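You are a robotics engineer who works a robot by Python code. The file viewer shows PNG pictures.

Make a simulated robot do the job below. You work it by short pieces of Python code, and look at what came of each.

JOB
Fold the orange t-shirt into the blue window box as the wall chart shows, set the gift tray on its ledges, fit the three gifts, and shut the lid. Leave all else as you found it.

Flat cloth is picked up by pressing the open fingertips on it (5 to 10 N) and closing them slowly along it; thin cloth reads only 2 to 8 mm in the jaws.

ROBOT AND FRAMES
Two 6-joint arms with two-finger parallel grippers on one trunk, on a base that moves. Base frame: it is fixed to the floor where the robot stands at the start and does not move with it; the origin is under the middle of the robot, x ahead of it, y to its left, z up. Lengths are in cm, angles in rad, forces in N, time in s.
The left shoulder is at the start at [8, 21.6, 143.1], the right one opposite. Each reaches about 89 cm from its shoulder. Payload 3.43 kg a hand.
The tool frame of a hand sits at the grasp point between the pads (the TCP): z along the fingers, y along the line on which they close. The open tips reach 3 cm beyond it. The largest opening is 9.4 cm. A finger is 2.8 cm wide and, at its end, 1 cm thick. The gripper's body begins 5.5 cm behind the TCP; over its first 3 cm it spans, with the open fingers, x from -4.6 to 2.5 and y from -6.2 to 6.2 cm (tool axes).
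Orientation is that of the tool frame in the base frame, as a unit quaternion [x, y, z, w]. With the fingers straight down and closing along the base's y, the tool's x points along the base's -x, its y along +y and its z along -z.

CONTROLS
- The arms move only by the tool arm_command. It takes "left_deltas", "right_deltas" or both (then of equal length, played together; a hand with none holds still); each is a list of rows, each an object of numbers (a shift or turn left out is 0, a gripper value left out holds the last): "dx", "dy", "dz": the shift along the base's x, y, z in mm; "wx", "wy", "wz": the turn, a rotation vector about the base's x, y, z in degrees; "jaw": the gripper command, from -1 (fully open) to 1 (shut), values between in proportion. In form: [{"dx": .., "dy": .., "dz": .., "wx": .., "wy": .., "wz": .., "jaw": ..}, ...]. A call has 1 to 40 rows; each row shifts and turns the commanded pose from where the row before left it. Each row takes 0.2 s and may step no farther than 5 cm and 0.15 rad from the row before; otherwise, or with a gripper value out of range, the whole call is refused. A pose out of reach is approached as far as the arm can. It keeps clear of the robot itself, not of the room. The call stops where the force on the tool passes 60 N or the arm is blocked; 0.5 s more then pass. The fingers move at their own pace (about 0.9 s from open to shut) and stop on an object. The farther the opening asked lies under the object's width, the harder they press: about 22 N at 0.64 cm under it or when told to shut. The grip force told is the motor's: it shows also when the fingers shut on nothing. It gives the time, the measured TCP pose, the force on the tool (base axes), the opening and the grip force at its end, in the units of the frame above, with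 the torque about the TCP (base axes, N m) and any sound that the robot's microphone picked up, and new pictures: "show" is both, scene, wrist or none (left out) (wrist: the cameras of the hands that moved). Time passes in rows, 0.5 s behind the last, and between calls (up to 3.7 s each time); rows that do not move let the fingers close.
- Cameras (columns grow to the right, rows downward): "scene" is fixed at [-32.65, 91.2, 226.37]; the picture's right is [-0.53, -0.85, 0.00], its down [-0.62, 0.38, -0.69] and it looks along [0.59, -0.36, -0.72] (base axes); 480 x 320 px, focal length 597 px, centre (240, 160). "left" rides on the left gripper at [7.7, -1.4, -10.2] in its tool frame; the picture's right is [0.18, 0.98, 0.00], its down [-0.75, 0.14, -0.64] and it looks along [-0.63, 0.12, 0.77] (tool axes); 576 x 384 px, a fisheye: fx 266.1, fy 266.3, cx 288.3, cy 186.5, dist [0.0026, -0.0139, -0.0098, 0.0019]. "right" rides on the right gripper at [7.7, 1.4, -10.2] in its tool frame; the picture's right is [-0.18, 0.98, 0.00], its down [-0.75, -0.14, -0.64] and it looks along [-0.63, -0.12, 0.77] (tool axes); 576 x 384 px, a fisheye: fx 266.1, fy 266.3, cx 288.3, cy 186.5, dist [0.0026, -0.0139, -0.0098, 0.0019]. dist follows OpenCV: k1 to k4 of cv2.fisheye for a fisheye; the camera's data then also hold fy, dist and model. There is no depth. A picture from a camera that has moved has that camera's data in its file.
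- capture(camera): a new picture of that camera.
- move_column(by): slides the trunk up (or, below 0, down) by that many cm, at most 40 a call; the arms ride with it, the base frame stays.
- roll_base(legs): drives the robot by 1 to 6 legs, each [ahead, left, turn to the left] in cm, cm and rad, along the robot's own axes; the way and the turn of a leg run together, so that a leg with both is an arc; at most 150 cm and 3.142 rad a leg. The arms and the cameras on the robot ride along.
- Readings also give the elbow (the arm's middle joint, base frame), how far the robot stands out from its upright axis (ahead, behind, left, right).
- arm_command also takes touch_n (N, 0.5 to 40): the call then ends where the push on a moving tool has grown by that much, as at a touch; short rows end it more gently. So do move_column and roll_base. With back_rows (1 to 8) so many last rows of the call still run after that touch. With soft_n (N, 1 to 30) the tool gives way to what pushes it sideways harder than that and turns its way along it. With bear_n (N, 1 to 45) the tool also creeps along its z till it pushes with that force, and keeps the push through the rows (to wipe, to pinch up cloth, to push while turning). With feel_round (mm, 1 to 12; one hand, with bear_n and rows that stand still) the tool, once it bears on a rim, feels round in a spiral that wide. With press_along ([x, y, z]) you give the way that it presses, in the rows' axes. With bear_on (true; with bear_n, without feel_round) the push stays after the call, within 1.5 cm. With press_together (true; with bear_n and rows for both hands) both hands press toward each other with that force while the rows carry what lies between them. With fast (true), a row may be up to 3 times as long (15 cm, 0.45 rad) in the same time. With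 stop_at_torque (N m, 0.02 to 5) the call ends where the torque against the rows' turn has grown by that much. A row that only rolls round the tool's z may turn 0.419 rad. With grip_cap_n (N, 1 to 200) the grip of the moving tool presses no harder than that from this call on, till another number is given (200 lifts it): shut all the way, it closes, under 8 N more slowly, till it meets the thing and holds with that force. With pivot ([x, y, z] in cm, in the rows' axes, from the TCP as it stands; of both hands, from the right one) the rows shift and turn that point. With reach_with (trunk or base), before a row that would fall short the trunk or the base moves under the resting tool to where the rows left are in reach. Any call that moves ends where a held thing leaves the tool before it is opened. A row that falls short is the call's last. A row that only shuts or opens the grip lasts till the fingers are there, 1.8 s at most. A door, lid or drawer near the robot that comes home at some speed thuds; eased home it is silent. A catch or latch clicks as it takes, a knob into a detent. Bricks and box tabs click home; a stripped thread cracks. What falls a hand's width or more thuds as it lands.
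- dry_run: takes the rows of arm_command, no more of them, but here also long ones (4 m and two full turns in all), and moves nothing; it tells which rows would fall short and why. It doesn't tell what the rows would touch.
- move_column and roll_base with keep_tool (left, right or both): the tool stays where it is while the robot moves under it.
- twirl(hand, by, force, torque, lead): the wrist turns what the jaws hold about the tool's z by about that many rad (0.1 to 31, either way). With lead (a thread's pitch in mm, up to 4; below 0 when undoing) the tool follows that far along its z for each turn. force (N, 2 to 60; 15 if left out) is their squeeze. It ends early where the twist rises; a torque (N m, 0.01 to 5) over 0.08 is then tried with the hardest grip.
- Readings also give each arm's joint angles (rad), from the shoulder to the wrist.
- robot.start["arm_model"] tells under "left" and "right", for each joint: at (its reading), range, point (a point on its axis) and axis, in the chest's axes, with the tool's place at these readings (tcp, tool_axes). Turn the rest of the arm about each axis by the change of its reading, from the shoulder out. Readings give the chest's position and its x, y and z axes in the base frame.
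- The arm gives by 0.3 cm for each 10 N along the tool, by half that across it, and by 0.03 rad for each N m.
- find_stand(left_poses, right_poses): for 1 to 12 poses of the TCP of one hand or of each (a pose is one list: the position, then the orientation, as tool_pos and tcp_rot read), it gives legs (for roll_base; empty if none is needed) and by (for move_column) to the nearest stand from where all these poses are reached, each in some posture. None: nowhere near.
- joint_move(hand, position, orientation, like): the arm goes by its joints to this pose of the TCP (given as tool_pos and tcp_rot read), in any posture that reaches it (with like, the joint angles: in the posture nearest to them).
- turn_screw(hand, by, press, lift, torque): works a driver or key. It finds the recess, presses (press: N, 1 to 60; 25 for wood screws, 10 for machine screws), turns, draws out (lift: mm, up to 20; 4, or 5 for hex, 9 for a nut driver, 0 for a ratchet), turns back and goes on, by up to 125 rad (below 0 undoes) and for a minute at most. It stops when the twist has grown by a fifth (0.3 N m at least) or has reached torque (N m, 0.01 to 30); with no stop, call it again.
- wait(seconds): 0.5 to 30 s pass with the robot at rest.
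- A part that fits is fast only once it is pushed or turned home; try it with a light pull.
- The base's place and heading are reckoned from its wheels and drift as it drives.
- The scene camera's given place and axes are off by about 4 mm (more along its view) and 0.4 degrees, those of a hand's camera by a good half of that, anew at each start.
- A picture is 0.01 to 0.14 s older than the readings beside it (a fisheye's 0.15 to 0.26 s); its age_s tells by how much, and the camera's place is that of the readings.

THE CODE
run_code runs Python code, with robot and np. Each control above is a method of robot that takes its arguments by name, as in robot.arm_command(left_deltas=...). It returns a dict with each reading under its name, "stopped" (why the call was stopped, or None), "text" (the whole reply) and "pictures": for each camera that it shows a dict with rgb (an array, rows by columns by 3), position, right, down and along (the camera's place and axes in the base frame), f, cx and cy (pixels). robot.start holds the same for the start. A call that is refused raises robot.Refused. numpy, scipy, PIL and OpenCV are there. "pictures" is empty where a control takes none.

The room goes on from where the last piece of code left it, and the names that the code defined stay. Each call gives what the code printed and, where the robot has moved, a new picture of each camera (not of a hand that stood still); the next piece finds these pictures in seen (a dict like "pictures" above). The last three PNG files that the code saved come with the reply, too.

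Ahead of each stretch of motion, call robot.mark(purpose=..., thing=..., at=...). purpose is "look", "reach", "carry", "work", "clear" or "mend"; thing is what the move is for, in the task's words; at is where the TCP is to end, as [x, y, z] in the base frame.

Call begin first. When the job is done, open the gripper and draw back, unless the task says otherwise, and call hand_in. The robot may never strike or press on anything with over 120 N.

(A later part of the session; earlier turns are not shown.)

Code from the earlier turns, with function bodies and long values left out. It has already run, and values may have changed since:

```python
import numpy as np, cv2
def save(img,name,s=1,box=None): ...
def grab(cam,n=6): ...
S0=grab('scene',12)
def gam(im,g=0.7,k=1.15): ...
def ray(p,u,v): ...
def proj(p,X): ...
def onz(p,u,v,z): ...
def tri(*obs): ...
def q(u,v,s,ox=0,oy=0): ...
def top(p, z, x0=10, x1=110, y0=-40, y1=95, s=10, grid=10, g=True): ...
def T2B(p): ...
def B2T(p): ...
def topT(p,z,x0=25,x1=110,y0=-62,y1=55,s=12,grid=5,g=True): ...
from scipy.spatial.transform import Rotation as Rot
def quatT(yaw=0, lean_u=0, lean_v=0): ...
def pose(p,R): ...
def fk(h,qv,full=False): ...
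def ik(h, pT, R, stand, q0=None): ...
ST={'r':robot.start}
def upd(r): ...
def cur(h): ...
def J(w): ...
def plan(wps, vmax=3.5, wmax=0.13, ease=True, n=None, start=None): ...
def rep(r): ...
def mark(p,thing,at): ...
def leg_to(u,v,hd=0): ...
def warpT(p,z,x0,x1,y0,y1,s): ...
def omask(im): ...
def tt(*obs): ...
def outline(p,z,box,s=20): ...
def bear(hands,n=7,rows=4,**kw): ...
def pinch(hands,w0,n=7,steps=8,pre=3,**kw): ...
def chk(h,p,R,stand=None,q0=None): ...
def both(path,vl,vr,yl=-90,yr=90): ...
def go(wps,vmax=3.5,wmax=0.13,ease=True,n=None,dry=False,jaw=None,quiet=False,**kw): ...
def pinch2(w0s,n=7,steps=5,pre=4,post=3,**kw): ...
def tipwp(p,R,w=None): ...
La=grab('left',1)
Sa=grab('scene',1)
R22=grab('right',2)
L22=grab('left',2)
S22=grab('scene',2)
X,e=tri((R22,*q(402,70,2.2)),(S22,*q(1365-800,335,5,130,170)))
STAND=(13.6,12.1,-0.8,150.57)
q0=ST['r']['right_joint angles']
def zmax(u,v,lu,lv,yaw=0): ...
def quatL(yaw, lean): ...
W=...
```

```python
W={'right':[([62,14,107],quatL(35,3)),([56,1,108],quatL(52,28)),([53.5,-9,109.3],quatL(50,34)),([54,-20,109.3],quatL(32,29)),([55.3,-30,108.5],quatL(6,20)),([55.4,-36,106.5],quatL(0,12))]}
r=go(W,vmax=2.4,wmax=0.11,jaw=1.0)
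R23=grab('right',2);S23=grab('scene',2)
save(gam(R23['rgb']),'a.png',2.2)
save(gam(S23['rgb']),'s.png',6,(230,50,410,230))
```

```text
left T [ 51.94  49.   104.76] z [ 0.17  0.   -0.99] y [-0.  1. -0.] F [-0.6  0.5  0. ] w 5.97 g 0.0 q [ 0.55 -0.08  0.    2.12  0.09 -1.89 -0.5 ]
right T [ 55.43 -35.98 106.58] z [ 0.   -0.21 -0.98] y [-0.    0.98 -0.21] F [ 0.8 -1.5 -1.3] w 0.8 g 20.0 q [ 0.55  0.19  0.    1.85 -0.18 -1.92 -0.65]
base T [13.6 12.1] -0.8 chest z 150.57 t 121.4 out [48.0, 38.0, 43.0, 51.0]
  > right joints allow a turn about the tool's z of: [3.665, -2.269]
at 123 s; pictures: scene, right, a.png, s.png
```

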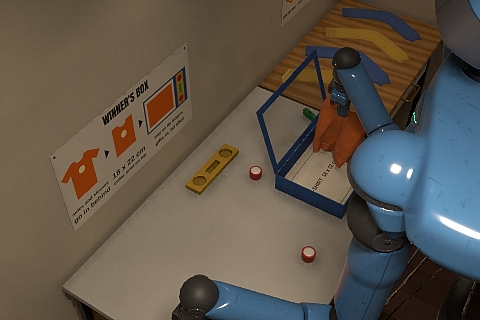

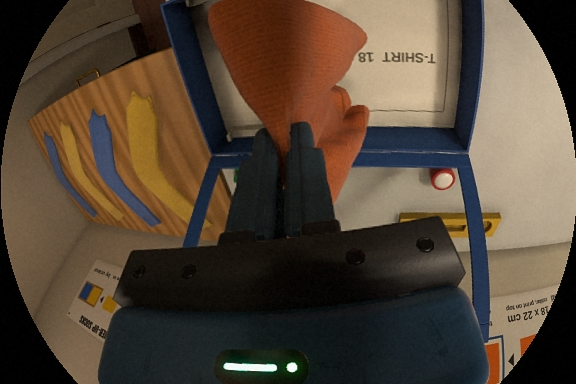

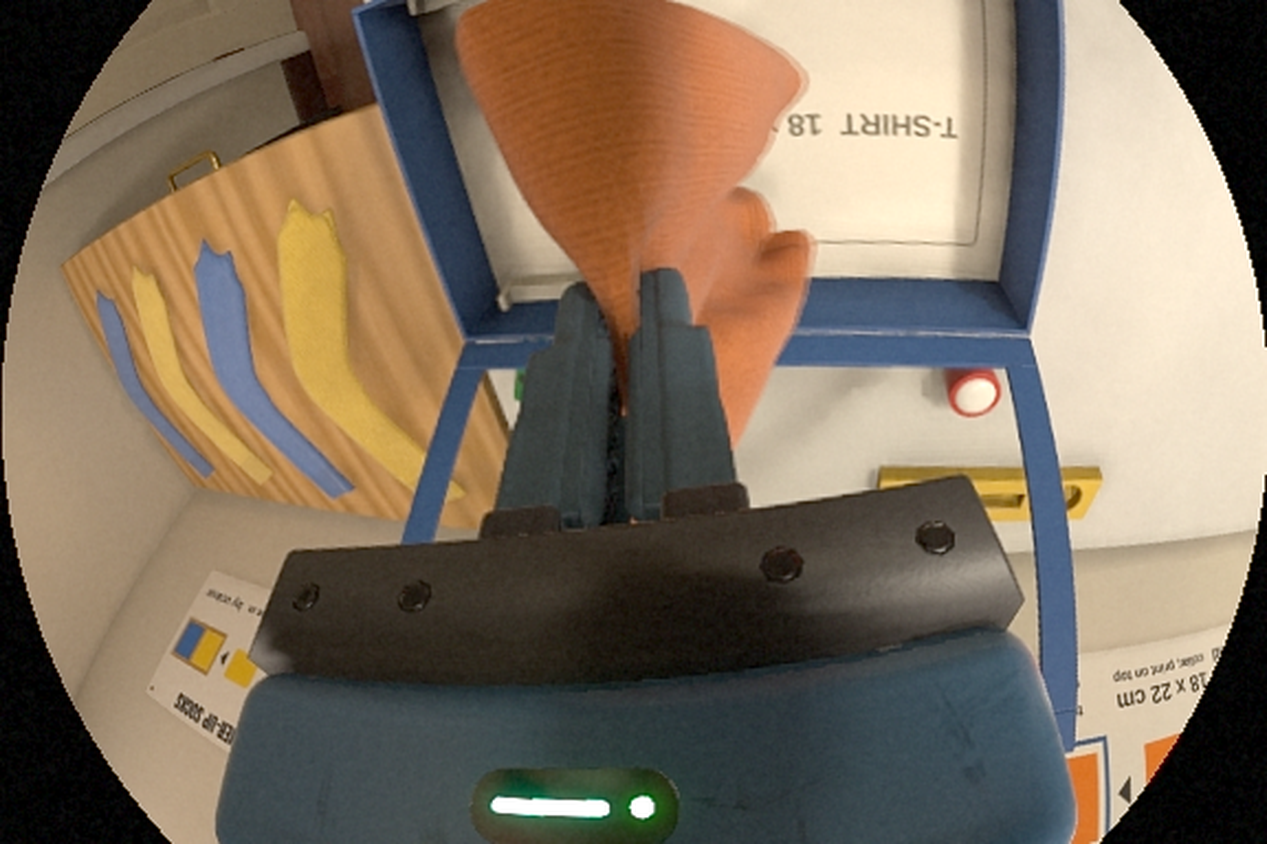

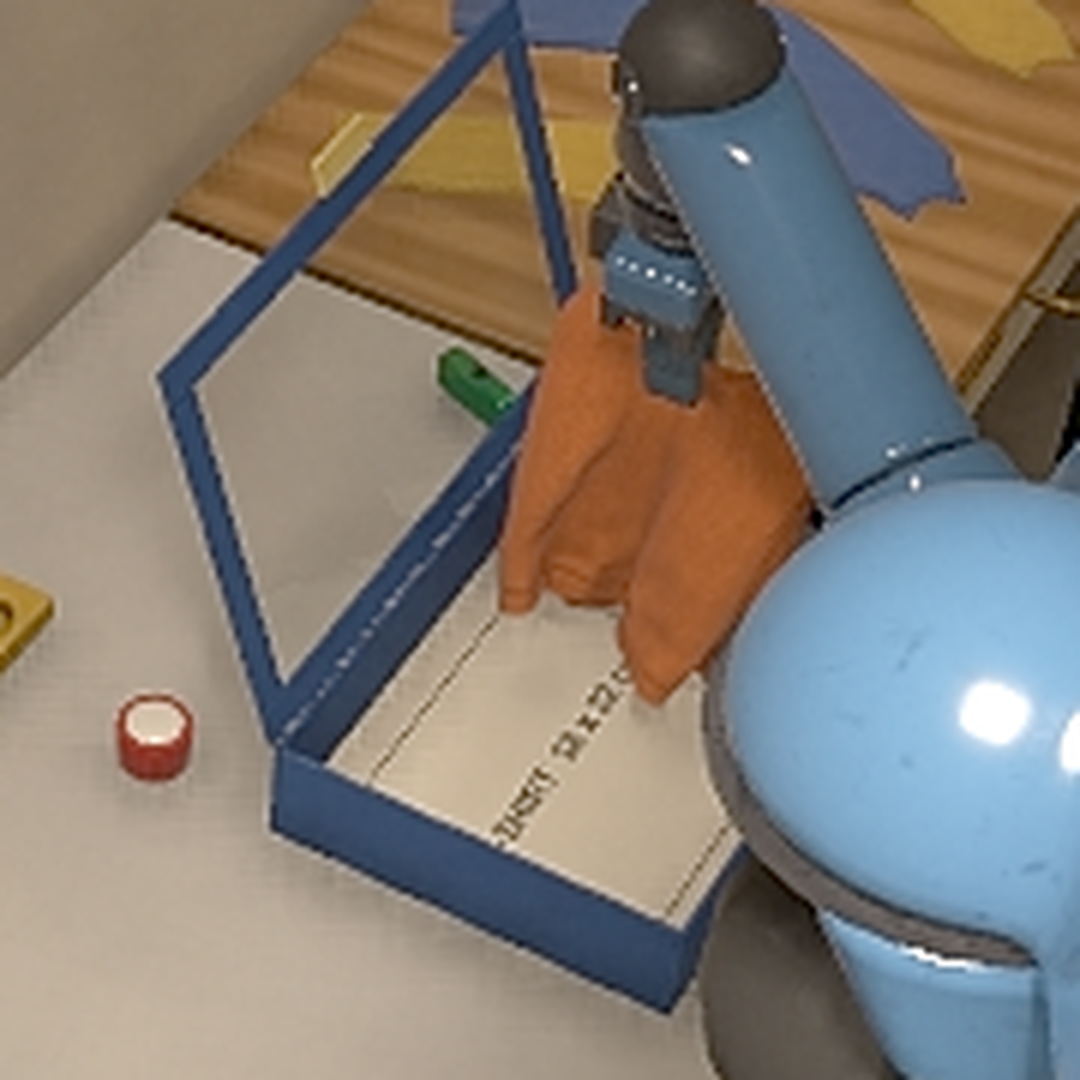

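```python
R23=grab('right',3);S23=grab('scene',4)
save(gam(R23['rgb'][0:230,170:420]),'a.png',4.5)
save(gam(S23['rgb']),'s.png',12,(300,85,390,185))
# scene-camera offset in the present odometry frame, from box corners seen by the hand
for nm,(a,b) in dict(nl=((1000,1073),(0,0)),).items(): pass
print(B2T(onz(S0,*q(1000,1073,6,175,40),80)),B2T(onz(S0,*q(602,888,6,175,40),80)))
print([B2T(onz(S0,*q(*p,6,175,40),80.3)) for p in ((857,635),(1142,759))])
print([B2T(onz(R23,*q(*p,2.2),80.3)) for p in ((975,243),(1000,282))])
```

```text
[ 45.47 -16.51  80.  ] [ 69.16 -16.1   80.  ]
[array([ 66.66, -40.5 ,  80.3 ]), array([ 48.73, -40.55,  80.3 ])]
[array([ 64.3 , -19.88,  80.3 ]), array([ 67.23, -17.58,  80.3 ])]
at 123 s; pictures: a.png, s.png
```

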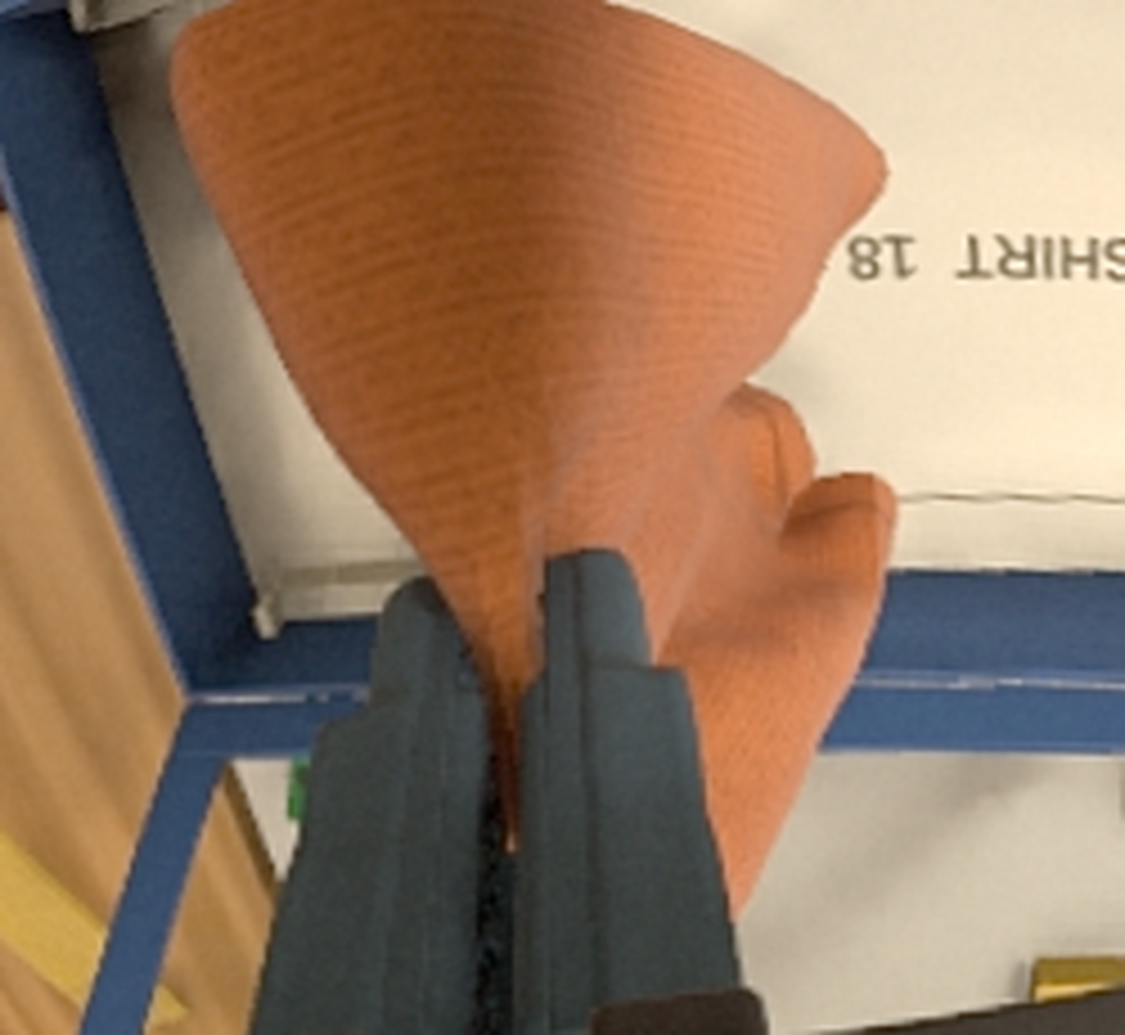

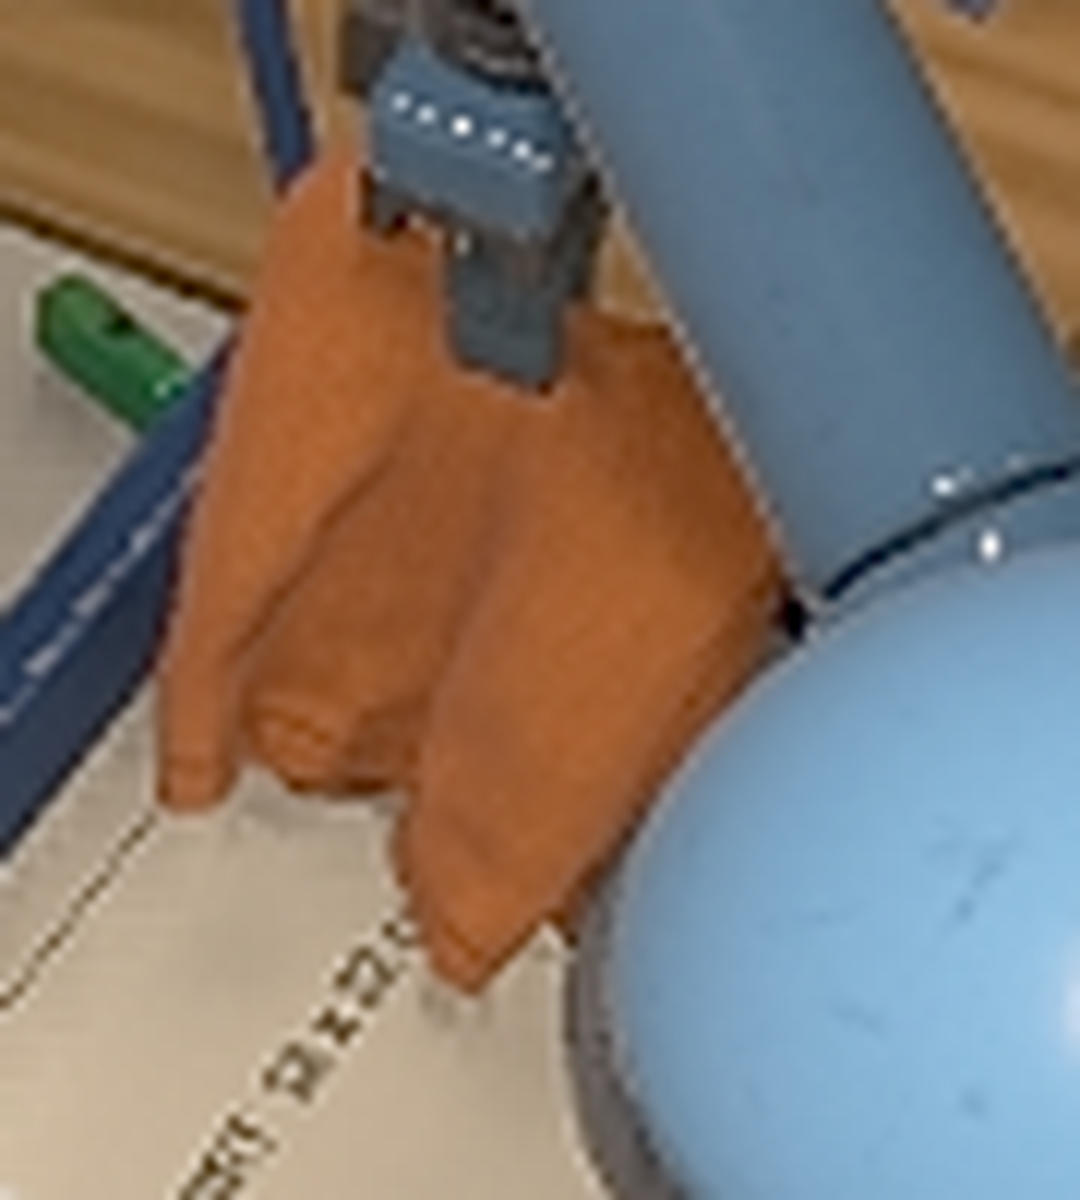

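```python
def shifted(p,d):
    p=dict(p);p['position']=np.array(p['position'])+T2B(d);return p
Sx=shifted(S23,[-2.25,-1.3,0])
for nm,a,b in (('hem near',(470,995),(887,165)),('hem far',(190,810),(880,478)),('hem mid',(300,785),(770,385))):
    X,e=tri((Sx,*q(*a,12,300,85)),(R23,*q(*b,4.5,170,0)));print(nm,B2T(X),e)
for z in (100,102,104): print('fold near corner',B2T(onz(R23,*q(172,70,4.5,170,0),z)))
for z in (84,86,88): print('collar side',B2T(onz(Sx,*q(565,940,12,300,85),z)))
```

```text
hem near [ 52.09 -31.15  86.19] [0.46, 0.46]
hem far [ 60.52 -31.85  87.59] [0.09, 0.09]
hem mid [ 58.23 -34.46  87.38] [0.39, 0.39]
fold near corner [ 47.31 -41.18 100.  ]
fold near corner [ 47.36 -40.11 102.  ]
fold near corner [ 47.4  -39.03 104.  ]
collar side [ 51.08 -36.4   84.  ]
collar side [ 50.46 -34.55  86.  ]
collar side [ 49.84 -32.7   88.  ]
at 123 s; pictures: none, as the robot has not moved
```

```python
pts=[(55.4,-45,104),(55.4,-51.3,103.3),(55.4,-51.3,99.6),(55.4,-46,98.2),(55.4,-41,97.3)]
W={'right':[tipwp(p,quatL(0,l)) for p,l in zip(pts,(12,12,12,14,16))]}
r=go(W,vmax=1.6,jaw=1.0)
R24=grab('right',2);S24=grab('scene',4)
save(gam(R24['rgb']),'a.png',2.2)
save(gam(S24['rgb']),'s.png',10,(295,70,400,185))
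```

```text
left T [ 51.93  49.03 104.75] z [ 0.17  0.   -0.99] y [-0.  1. -0.] F [-0.7  0.7  0.6] w 5.97 g 0.0 q [ 0.55 -0.08  0.    2.12  0.09 -1.89 -0.5 ]
right T [ 55.4  -40.16 100.12] z [-0.   -0.27 -0.96] y [-0.    0.96 -0.27] F [ 0.1 -4.3 -0.1] w 0.8 g 19.3 q [ 0.61  0.19  0.    1.63 -0.22 -1.65 -0.66]
base T [13.6 12.1] -0.8 chest z 150.57 t 127.6 out [48.0, 38.0, 43.0, 54.0]
  > right joints allow a turn about the tool's z of: [3.665, -2.269]
at 128 s; pictures: scene, right, a.png, s.png
```

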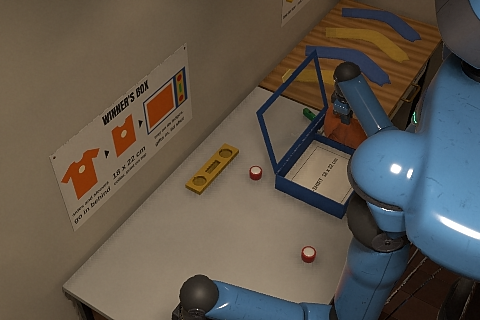

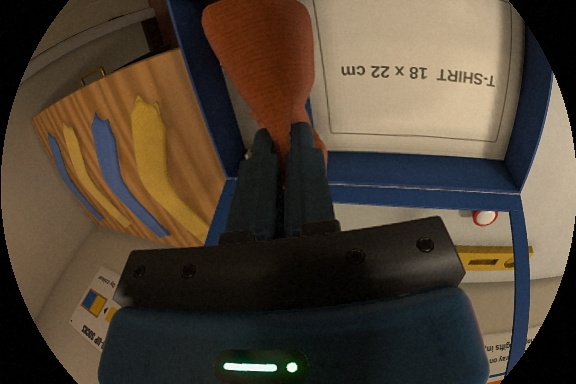

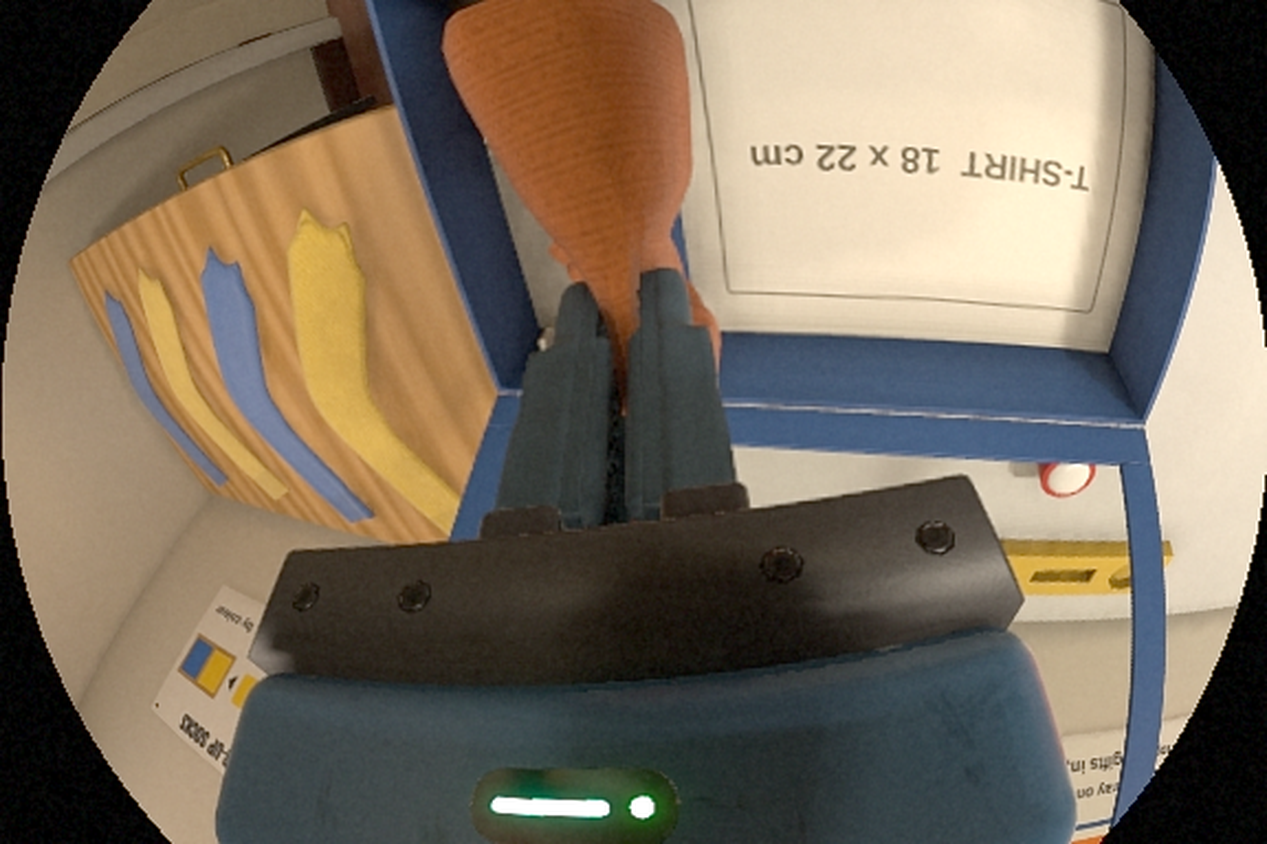

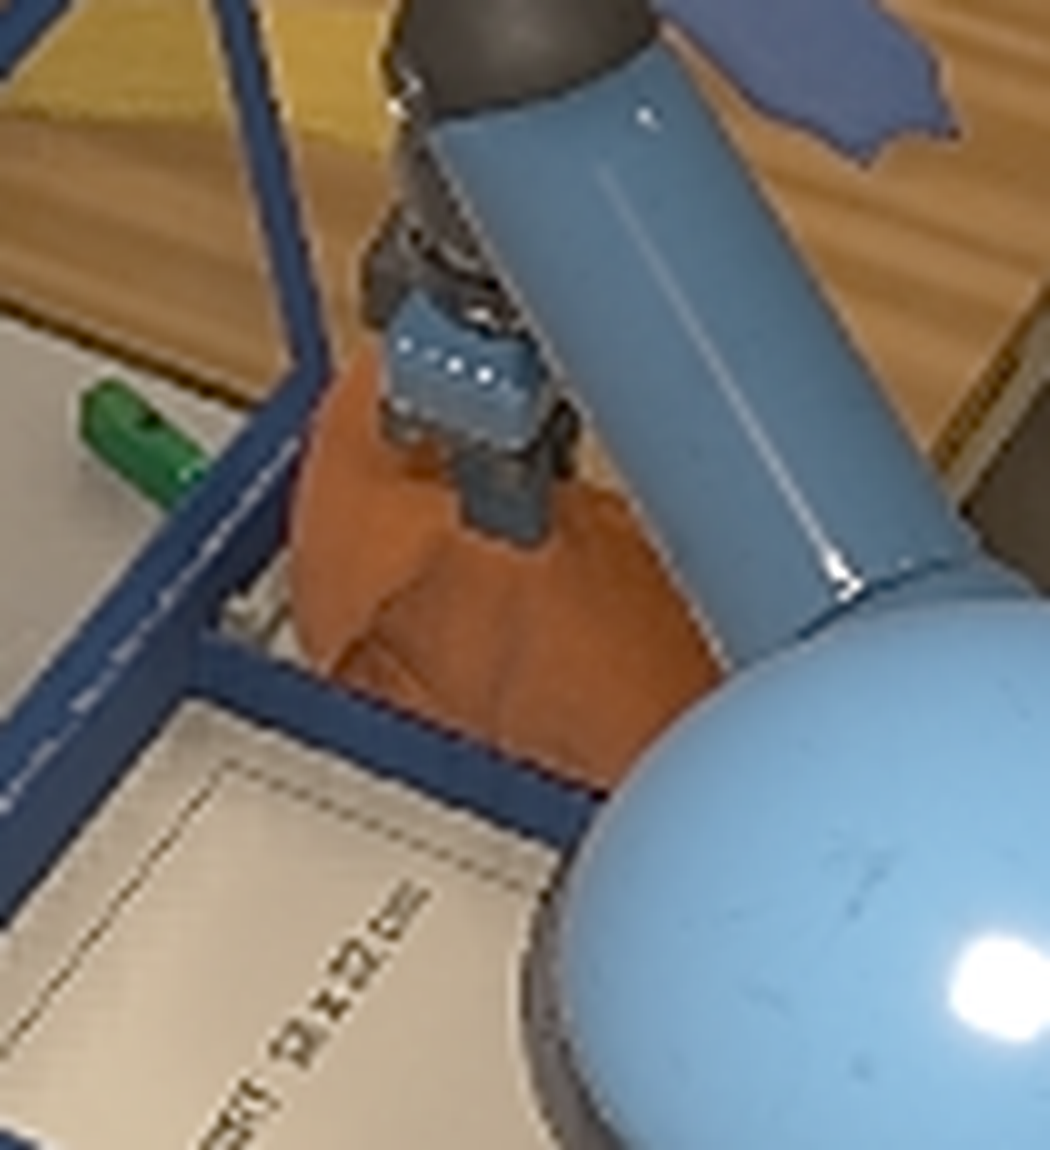

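```python
pts=[(55.4,-37,95.6),(55.4,-33,92.3),(55.4,-29.5,88)]
W={'right':[tipwp(p,quatL(0,l)) for p,l in zip(pts,(19,22,24))]}
r=go(W,vmax=1.6,jaw=1.0)
R25=grab('right',2);S25=grab('scene',4)
save(gam(R25['rgb']),'a.png',2.2)
save(gam(S25['rgb']),'s.png',9,(280,85,400,210))
```

```text
left T [ 51.92  49.03 104.75] z [ 0.17  0.   -0.99] y [-0.  1. -0.] F [-0.6  0.5  0.6] w 5.97 g 0.1 q [ 0.55 -0.08  0.    2.12  0.09 -1.89 -0.5 ]
right T [ 55.33 -28.34  90.84] z [ 0.01 -0.4  -0.91] y [ 0.01  0.91 -0.4 ] F [-0.2 -4.5  0.2] w 0.8 g 19.9 q [ 0.28  0.    0.    1.54 -0.4  -1.42 -0.25]
base T [13.6 12.1] -0.8 chest z 150.57 t 131.0 out [47.0, 38.0, 43.0, 42.0]
  > right joints allow a turn about the tool's z of: [3.142, -2.618]
at 131 s; pictures: scene, right, a.png, s.png
```

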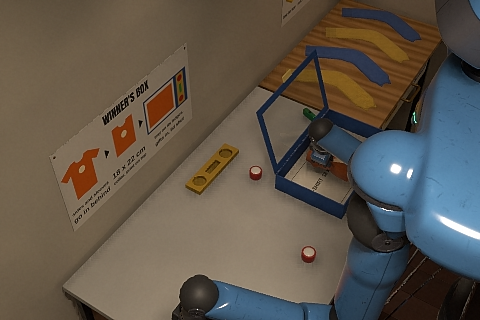

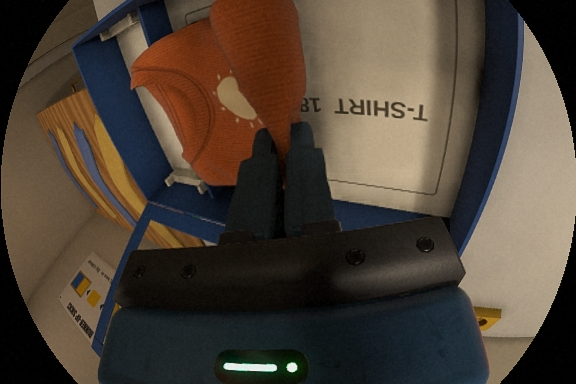

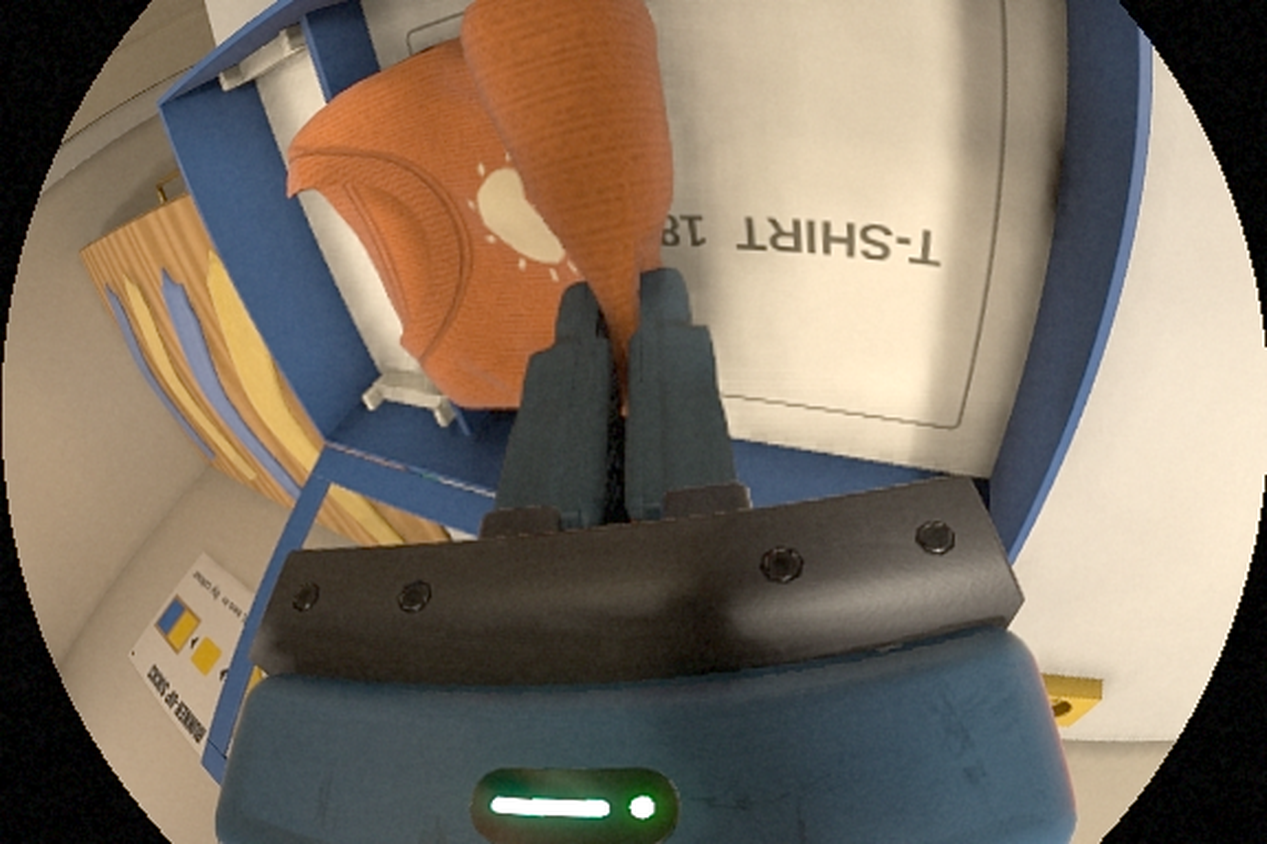

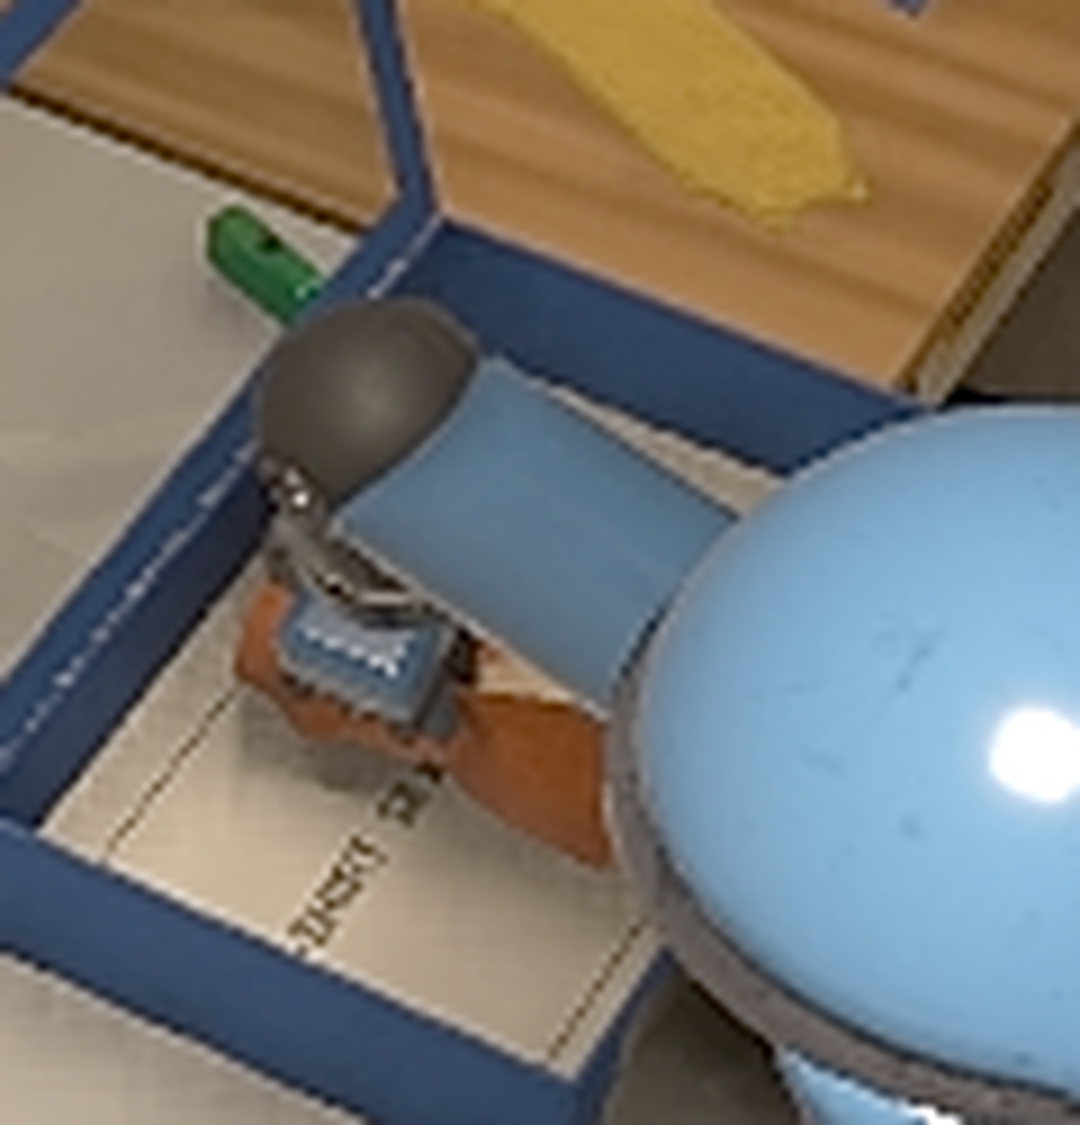

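```python
for z in (83.5,85): print(z,[B2T(onz(R25,*q(*p,2.2),z)) for p in ((290,195),(403,340),(520,212))])
pts=[(55.4,-26.3,84.8),(55.4,-23.6,83.3)]
W={'right':[tipwp(p,quatL(0,l)) for p,l in zip(pts,(23,20))]}
r=go(W,vmax=1.3,jaw=1.0)
R26=grab('right',2);S26=grab('scene',4)
save(gam(R26['rgb']),'a.png',2.2)
save(topT(R26,82,x0=42,x1=70,y0=-52,y1=-14,s=30,grid=2),'b.png')
save(gam(S26['rgb']),'s.png',9,(265,95,385,220))
```

```text
83.5 [array([ 51.71, -49.98,  83.5 ]), array([ 60.57, -45.84,  83.5 ]), array([ 54.14, -35.87,  83.5 ])]
85 [array([ 51.32, -47.42,  85.  ]), array([ 59.35, -43.67,  85.  ]), array([ 53.52, -34.64,  85.  ])]
left T [ 51.92  49.03 104.75] z [ 0.17  0.   -0.99] y [-0.  1. -0.] F [-0.6  0.6  0.6] w 5.97 g 0.1 q [ 0.55 -0.08  0.    2.12  0.09 -1.89 -0.5 ]
right T [ 55.37 -22.52  86.03] z [-0.   -0.35 -0.94] y [-0.01  0.94 -0.35] F [ 0.  -4.2 -0.1] w 0.8 g 19.5 q [ 0.15  0.01  0.    1.39 -0.36 -1.36 -0.1 ]
base T [13.6 12.1] -0.8 chest z 150.57 t 133.0 out [47.0, 38.0, 43.0, 36.0]
  > right joints allow a turn about the tool's z of: [2.967, -2.793]
at 136 s; pictures: scene, right, a.png, b.png, s.png
```

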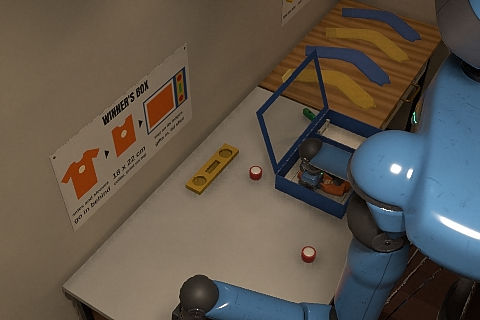

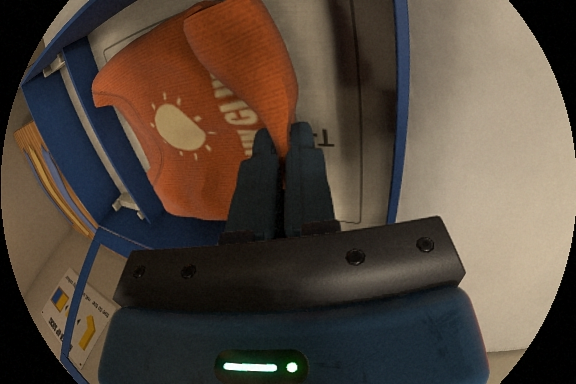

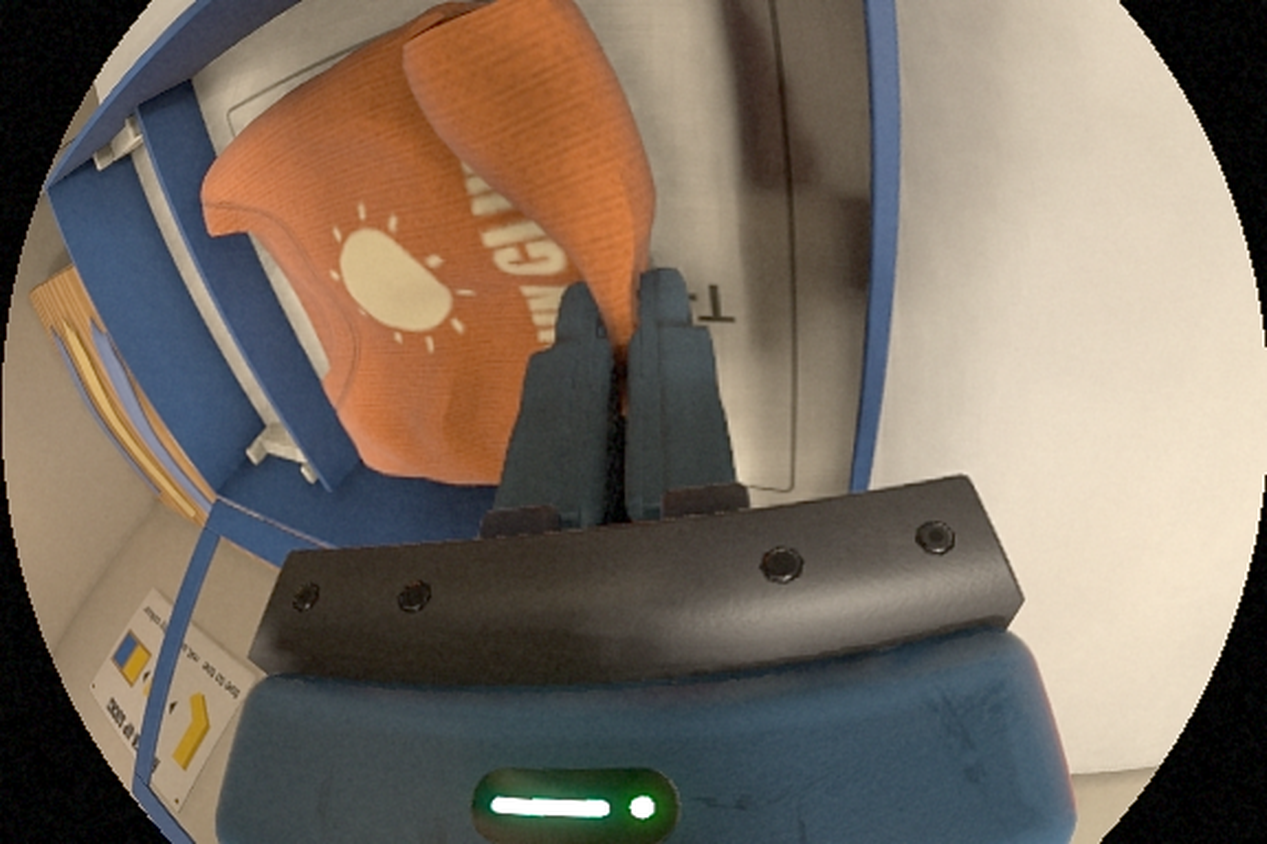

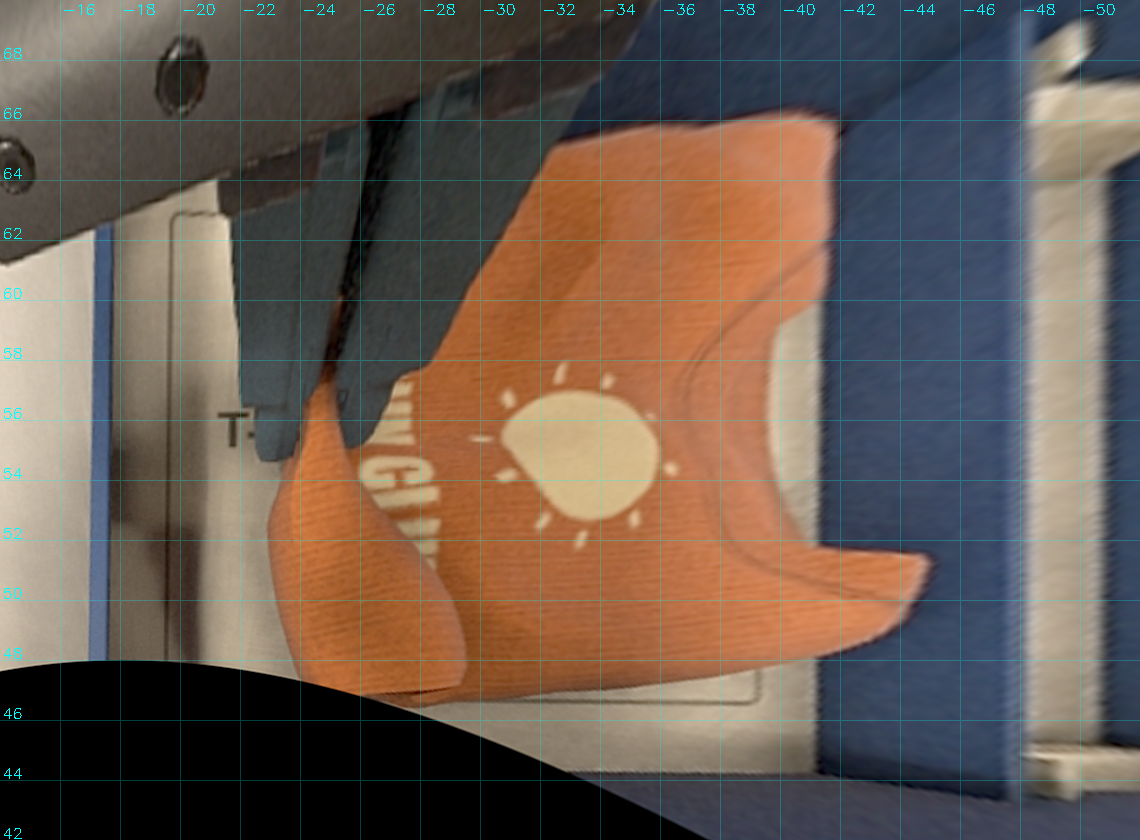

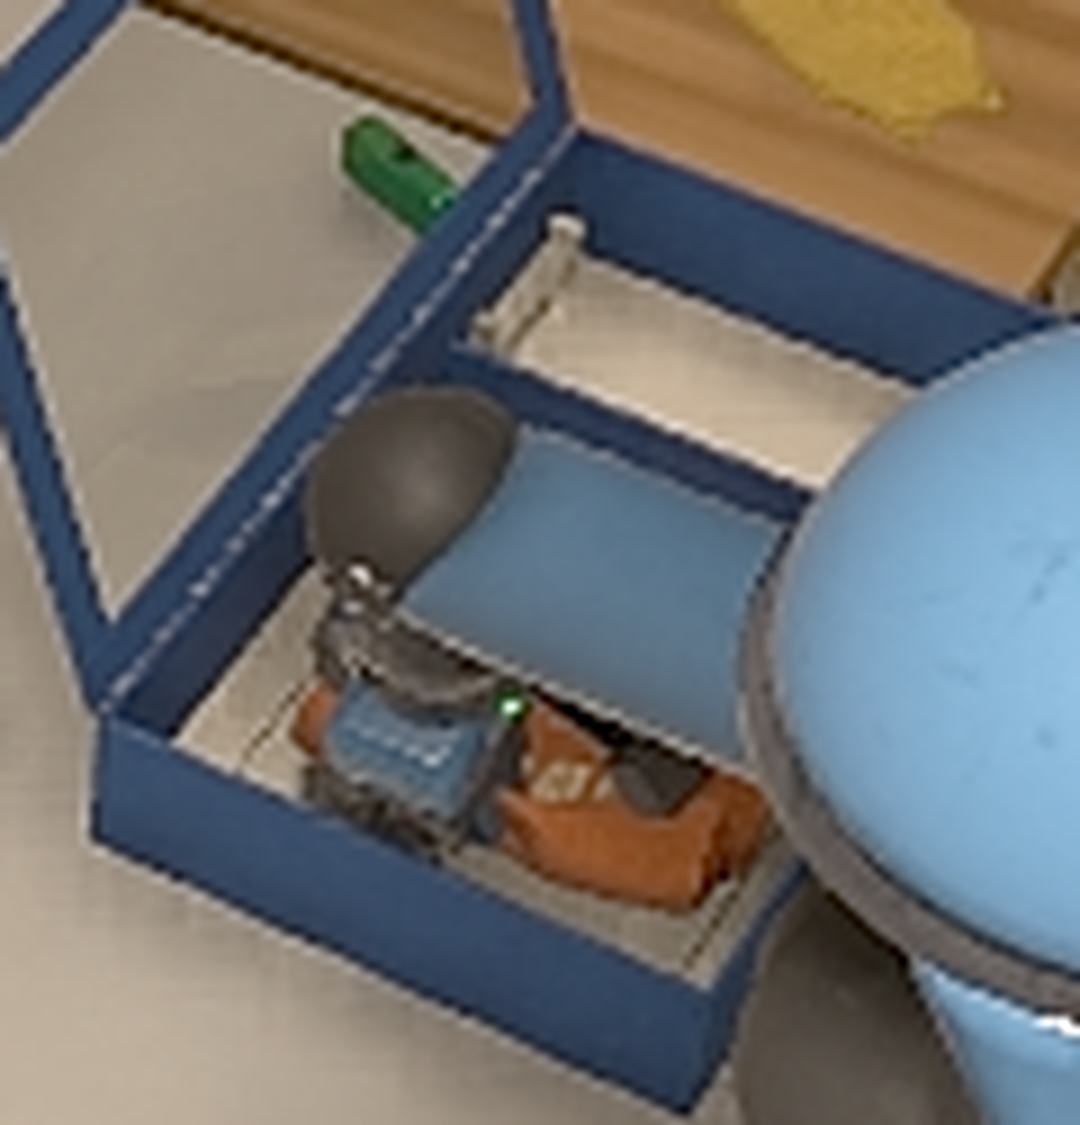

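```python
r=go({'right':[tipwp((55.3,-22.0,83.0),quatL(0,13))]},n=4,jaw=1.0,quiet=True)
R27=grab('right',1)
mark('clear','orange t-shirt',[55.3,-22,92])
W={'right':[tipwp((55.3,-23.4,83.2),quatL(0,13),3.6)]}
r=go(W,n=5,ease=False)
R28=grab('right',2);S28=grab('scene',4)
save(np.hstack([gam(R27['rgb'][:300,60:440]),gam(R28['rgb'][:300,60:440])]),'a.png',2.1)
save(gam(S28['rgb']),'s.png',9,(265,95,385,220))
```

```text
left T [ 51.92  49.03 104.75] z [ 0.17  0.   -0.99] y [-0.  1. -0.] F [-0.6  0.5  0.5] w 5.97 g 0.0 q [ 0.55 -0.08  0.    2.12  0.09 -1.89 -0.5 ]
right T [ 55.33 -22.77  86.02] z [-0.   -0.22 -0.97] y [-0.    0.97 -0.22] F [ 0.5 -2.2 -0.2] w 3.65 g 0.0 q [ 0.22  0.02  0.    1.41 -0.22 -1.37 -0.2 ]
base T [13.6 12.1] -0.8 chest z 150.57 t 144.4 out [47.0, 38.0, 43.0, 37.0]
  > right joints allow a turn about the tool's z of: [3.142, -2.793]
at 145 s; pictures: scene, right, a.png, s.png
```

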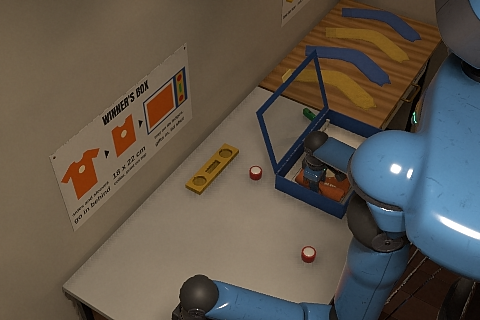

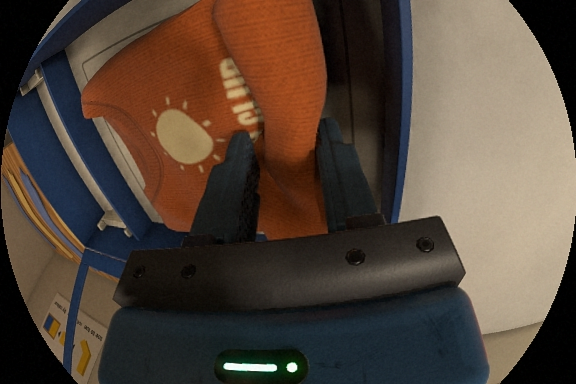

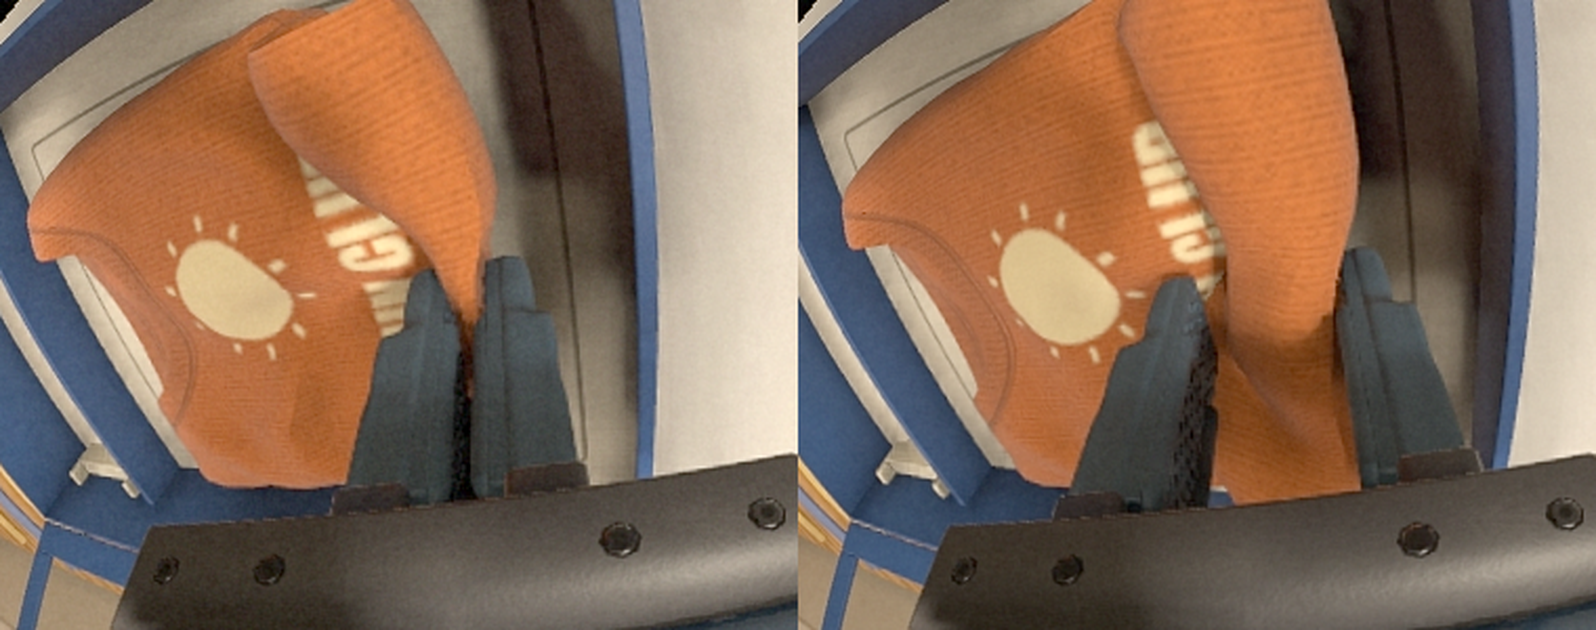

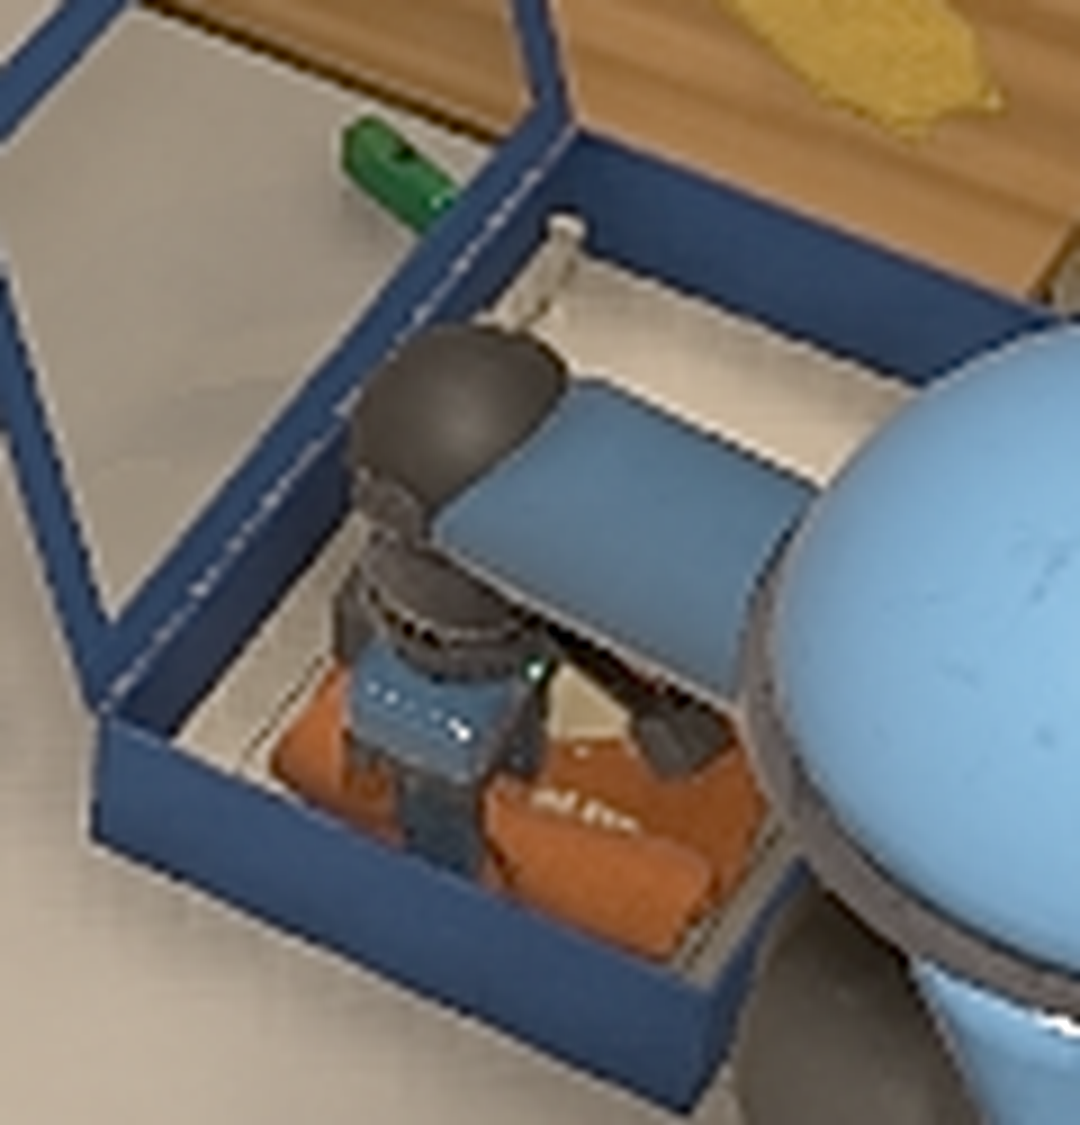

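```python
W={'right':[tipwp((55.3,-23.0,85),quatL(0,10)),tipwp((55.3,-22.6,89.5),quatL(0,8))]}
r=go(W,vmax=1.5)
R29=grab('right',2);S29=grab('scene',4)
save(gam(R29['rgb']),'a.png',2.2)
save(gam(S29['rgb']),'s.png',9,(265,95,385,220))
```

```text
left T [ 51.93  49.04 104.75] z [ 0.17  0.   -0.99] y [-0.  1. -0.] F [-0.6  0.7  0.6] w 5.97 g 0.1 q [ 0.55 -0.08  0.    2.12  0.09 -1.89 -0.5 ]
right T [ 55.25 -22.22  92.5 ] z [ 0.01 -0.14 -0.99] y [-0.    0.99 -0.14] F [-0.  -3.2 -0.7] w 3.65 g 0.0 q [ 0.26 -0.01  0.    1.65 -0.14 -1.6  -0.28]
base T [13.6 12.1] -0.8 chest z 150.57 t 146.3 out [47.0, 38.0, 43.0, 37.0]
  > right joints allow a turn about the tool's z of: [3.142, -2.618]
at 146 s; pictures: scene, right, a.png, s.png
```

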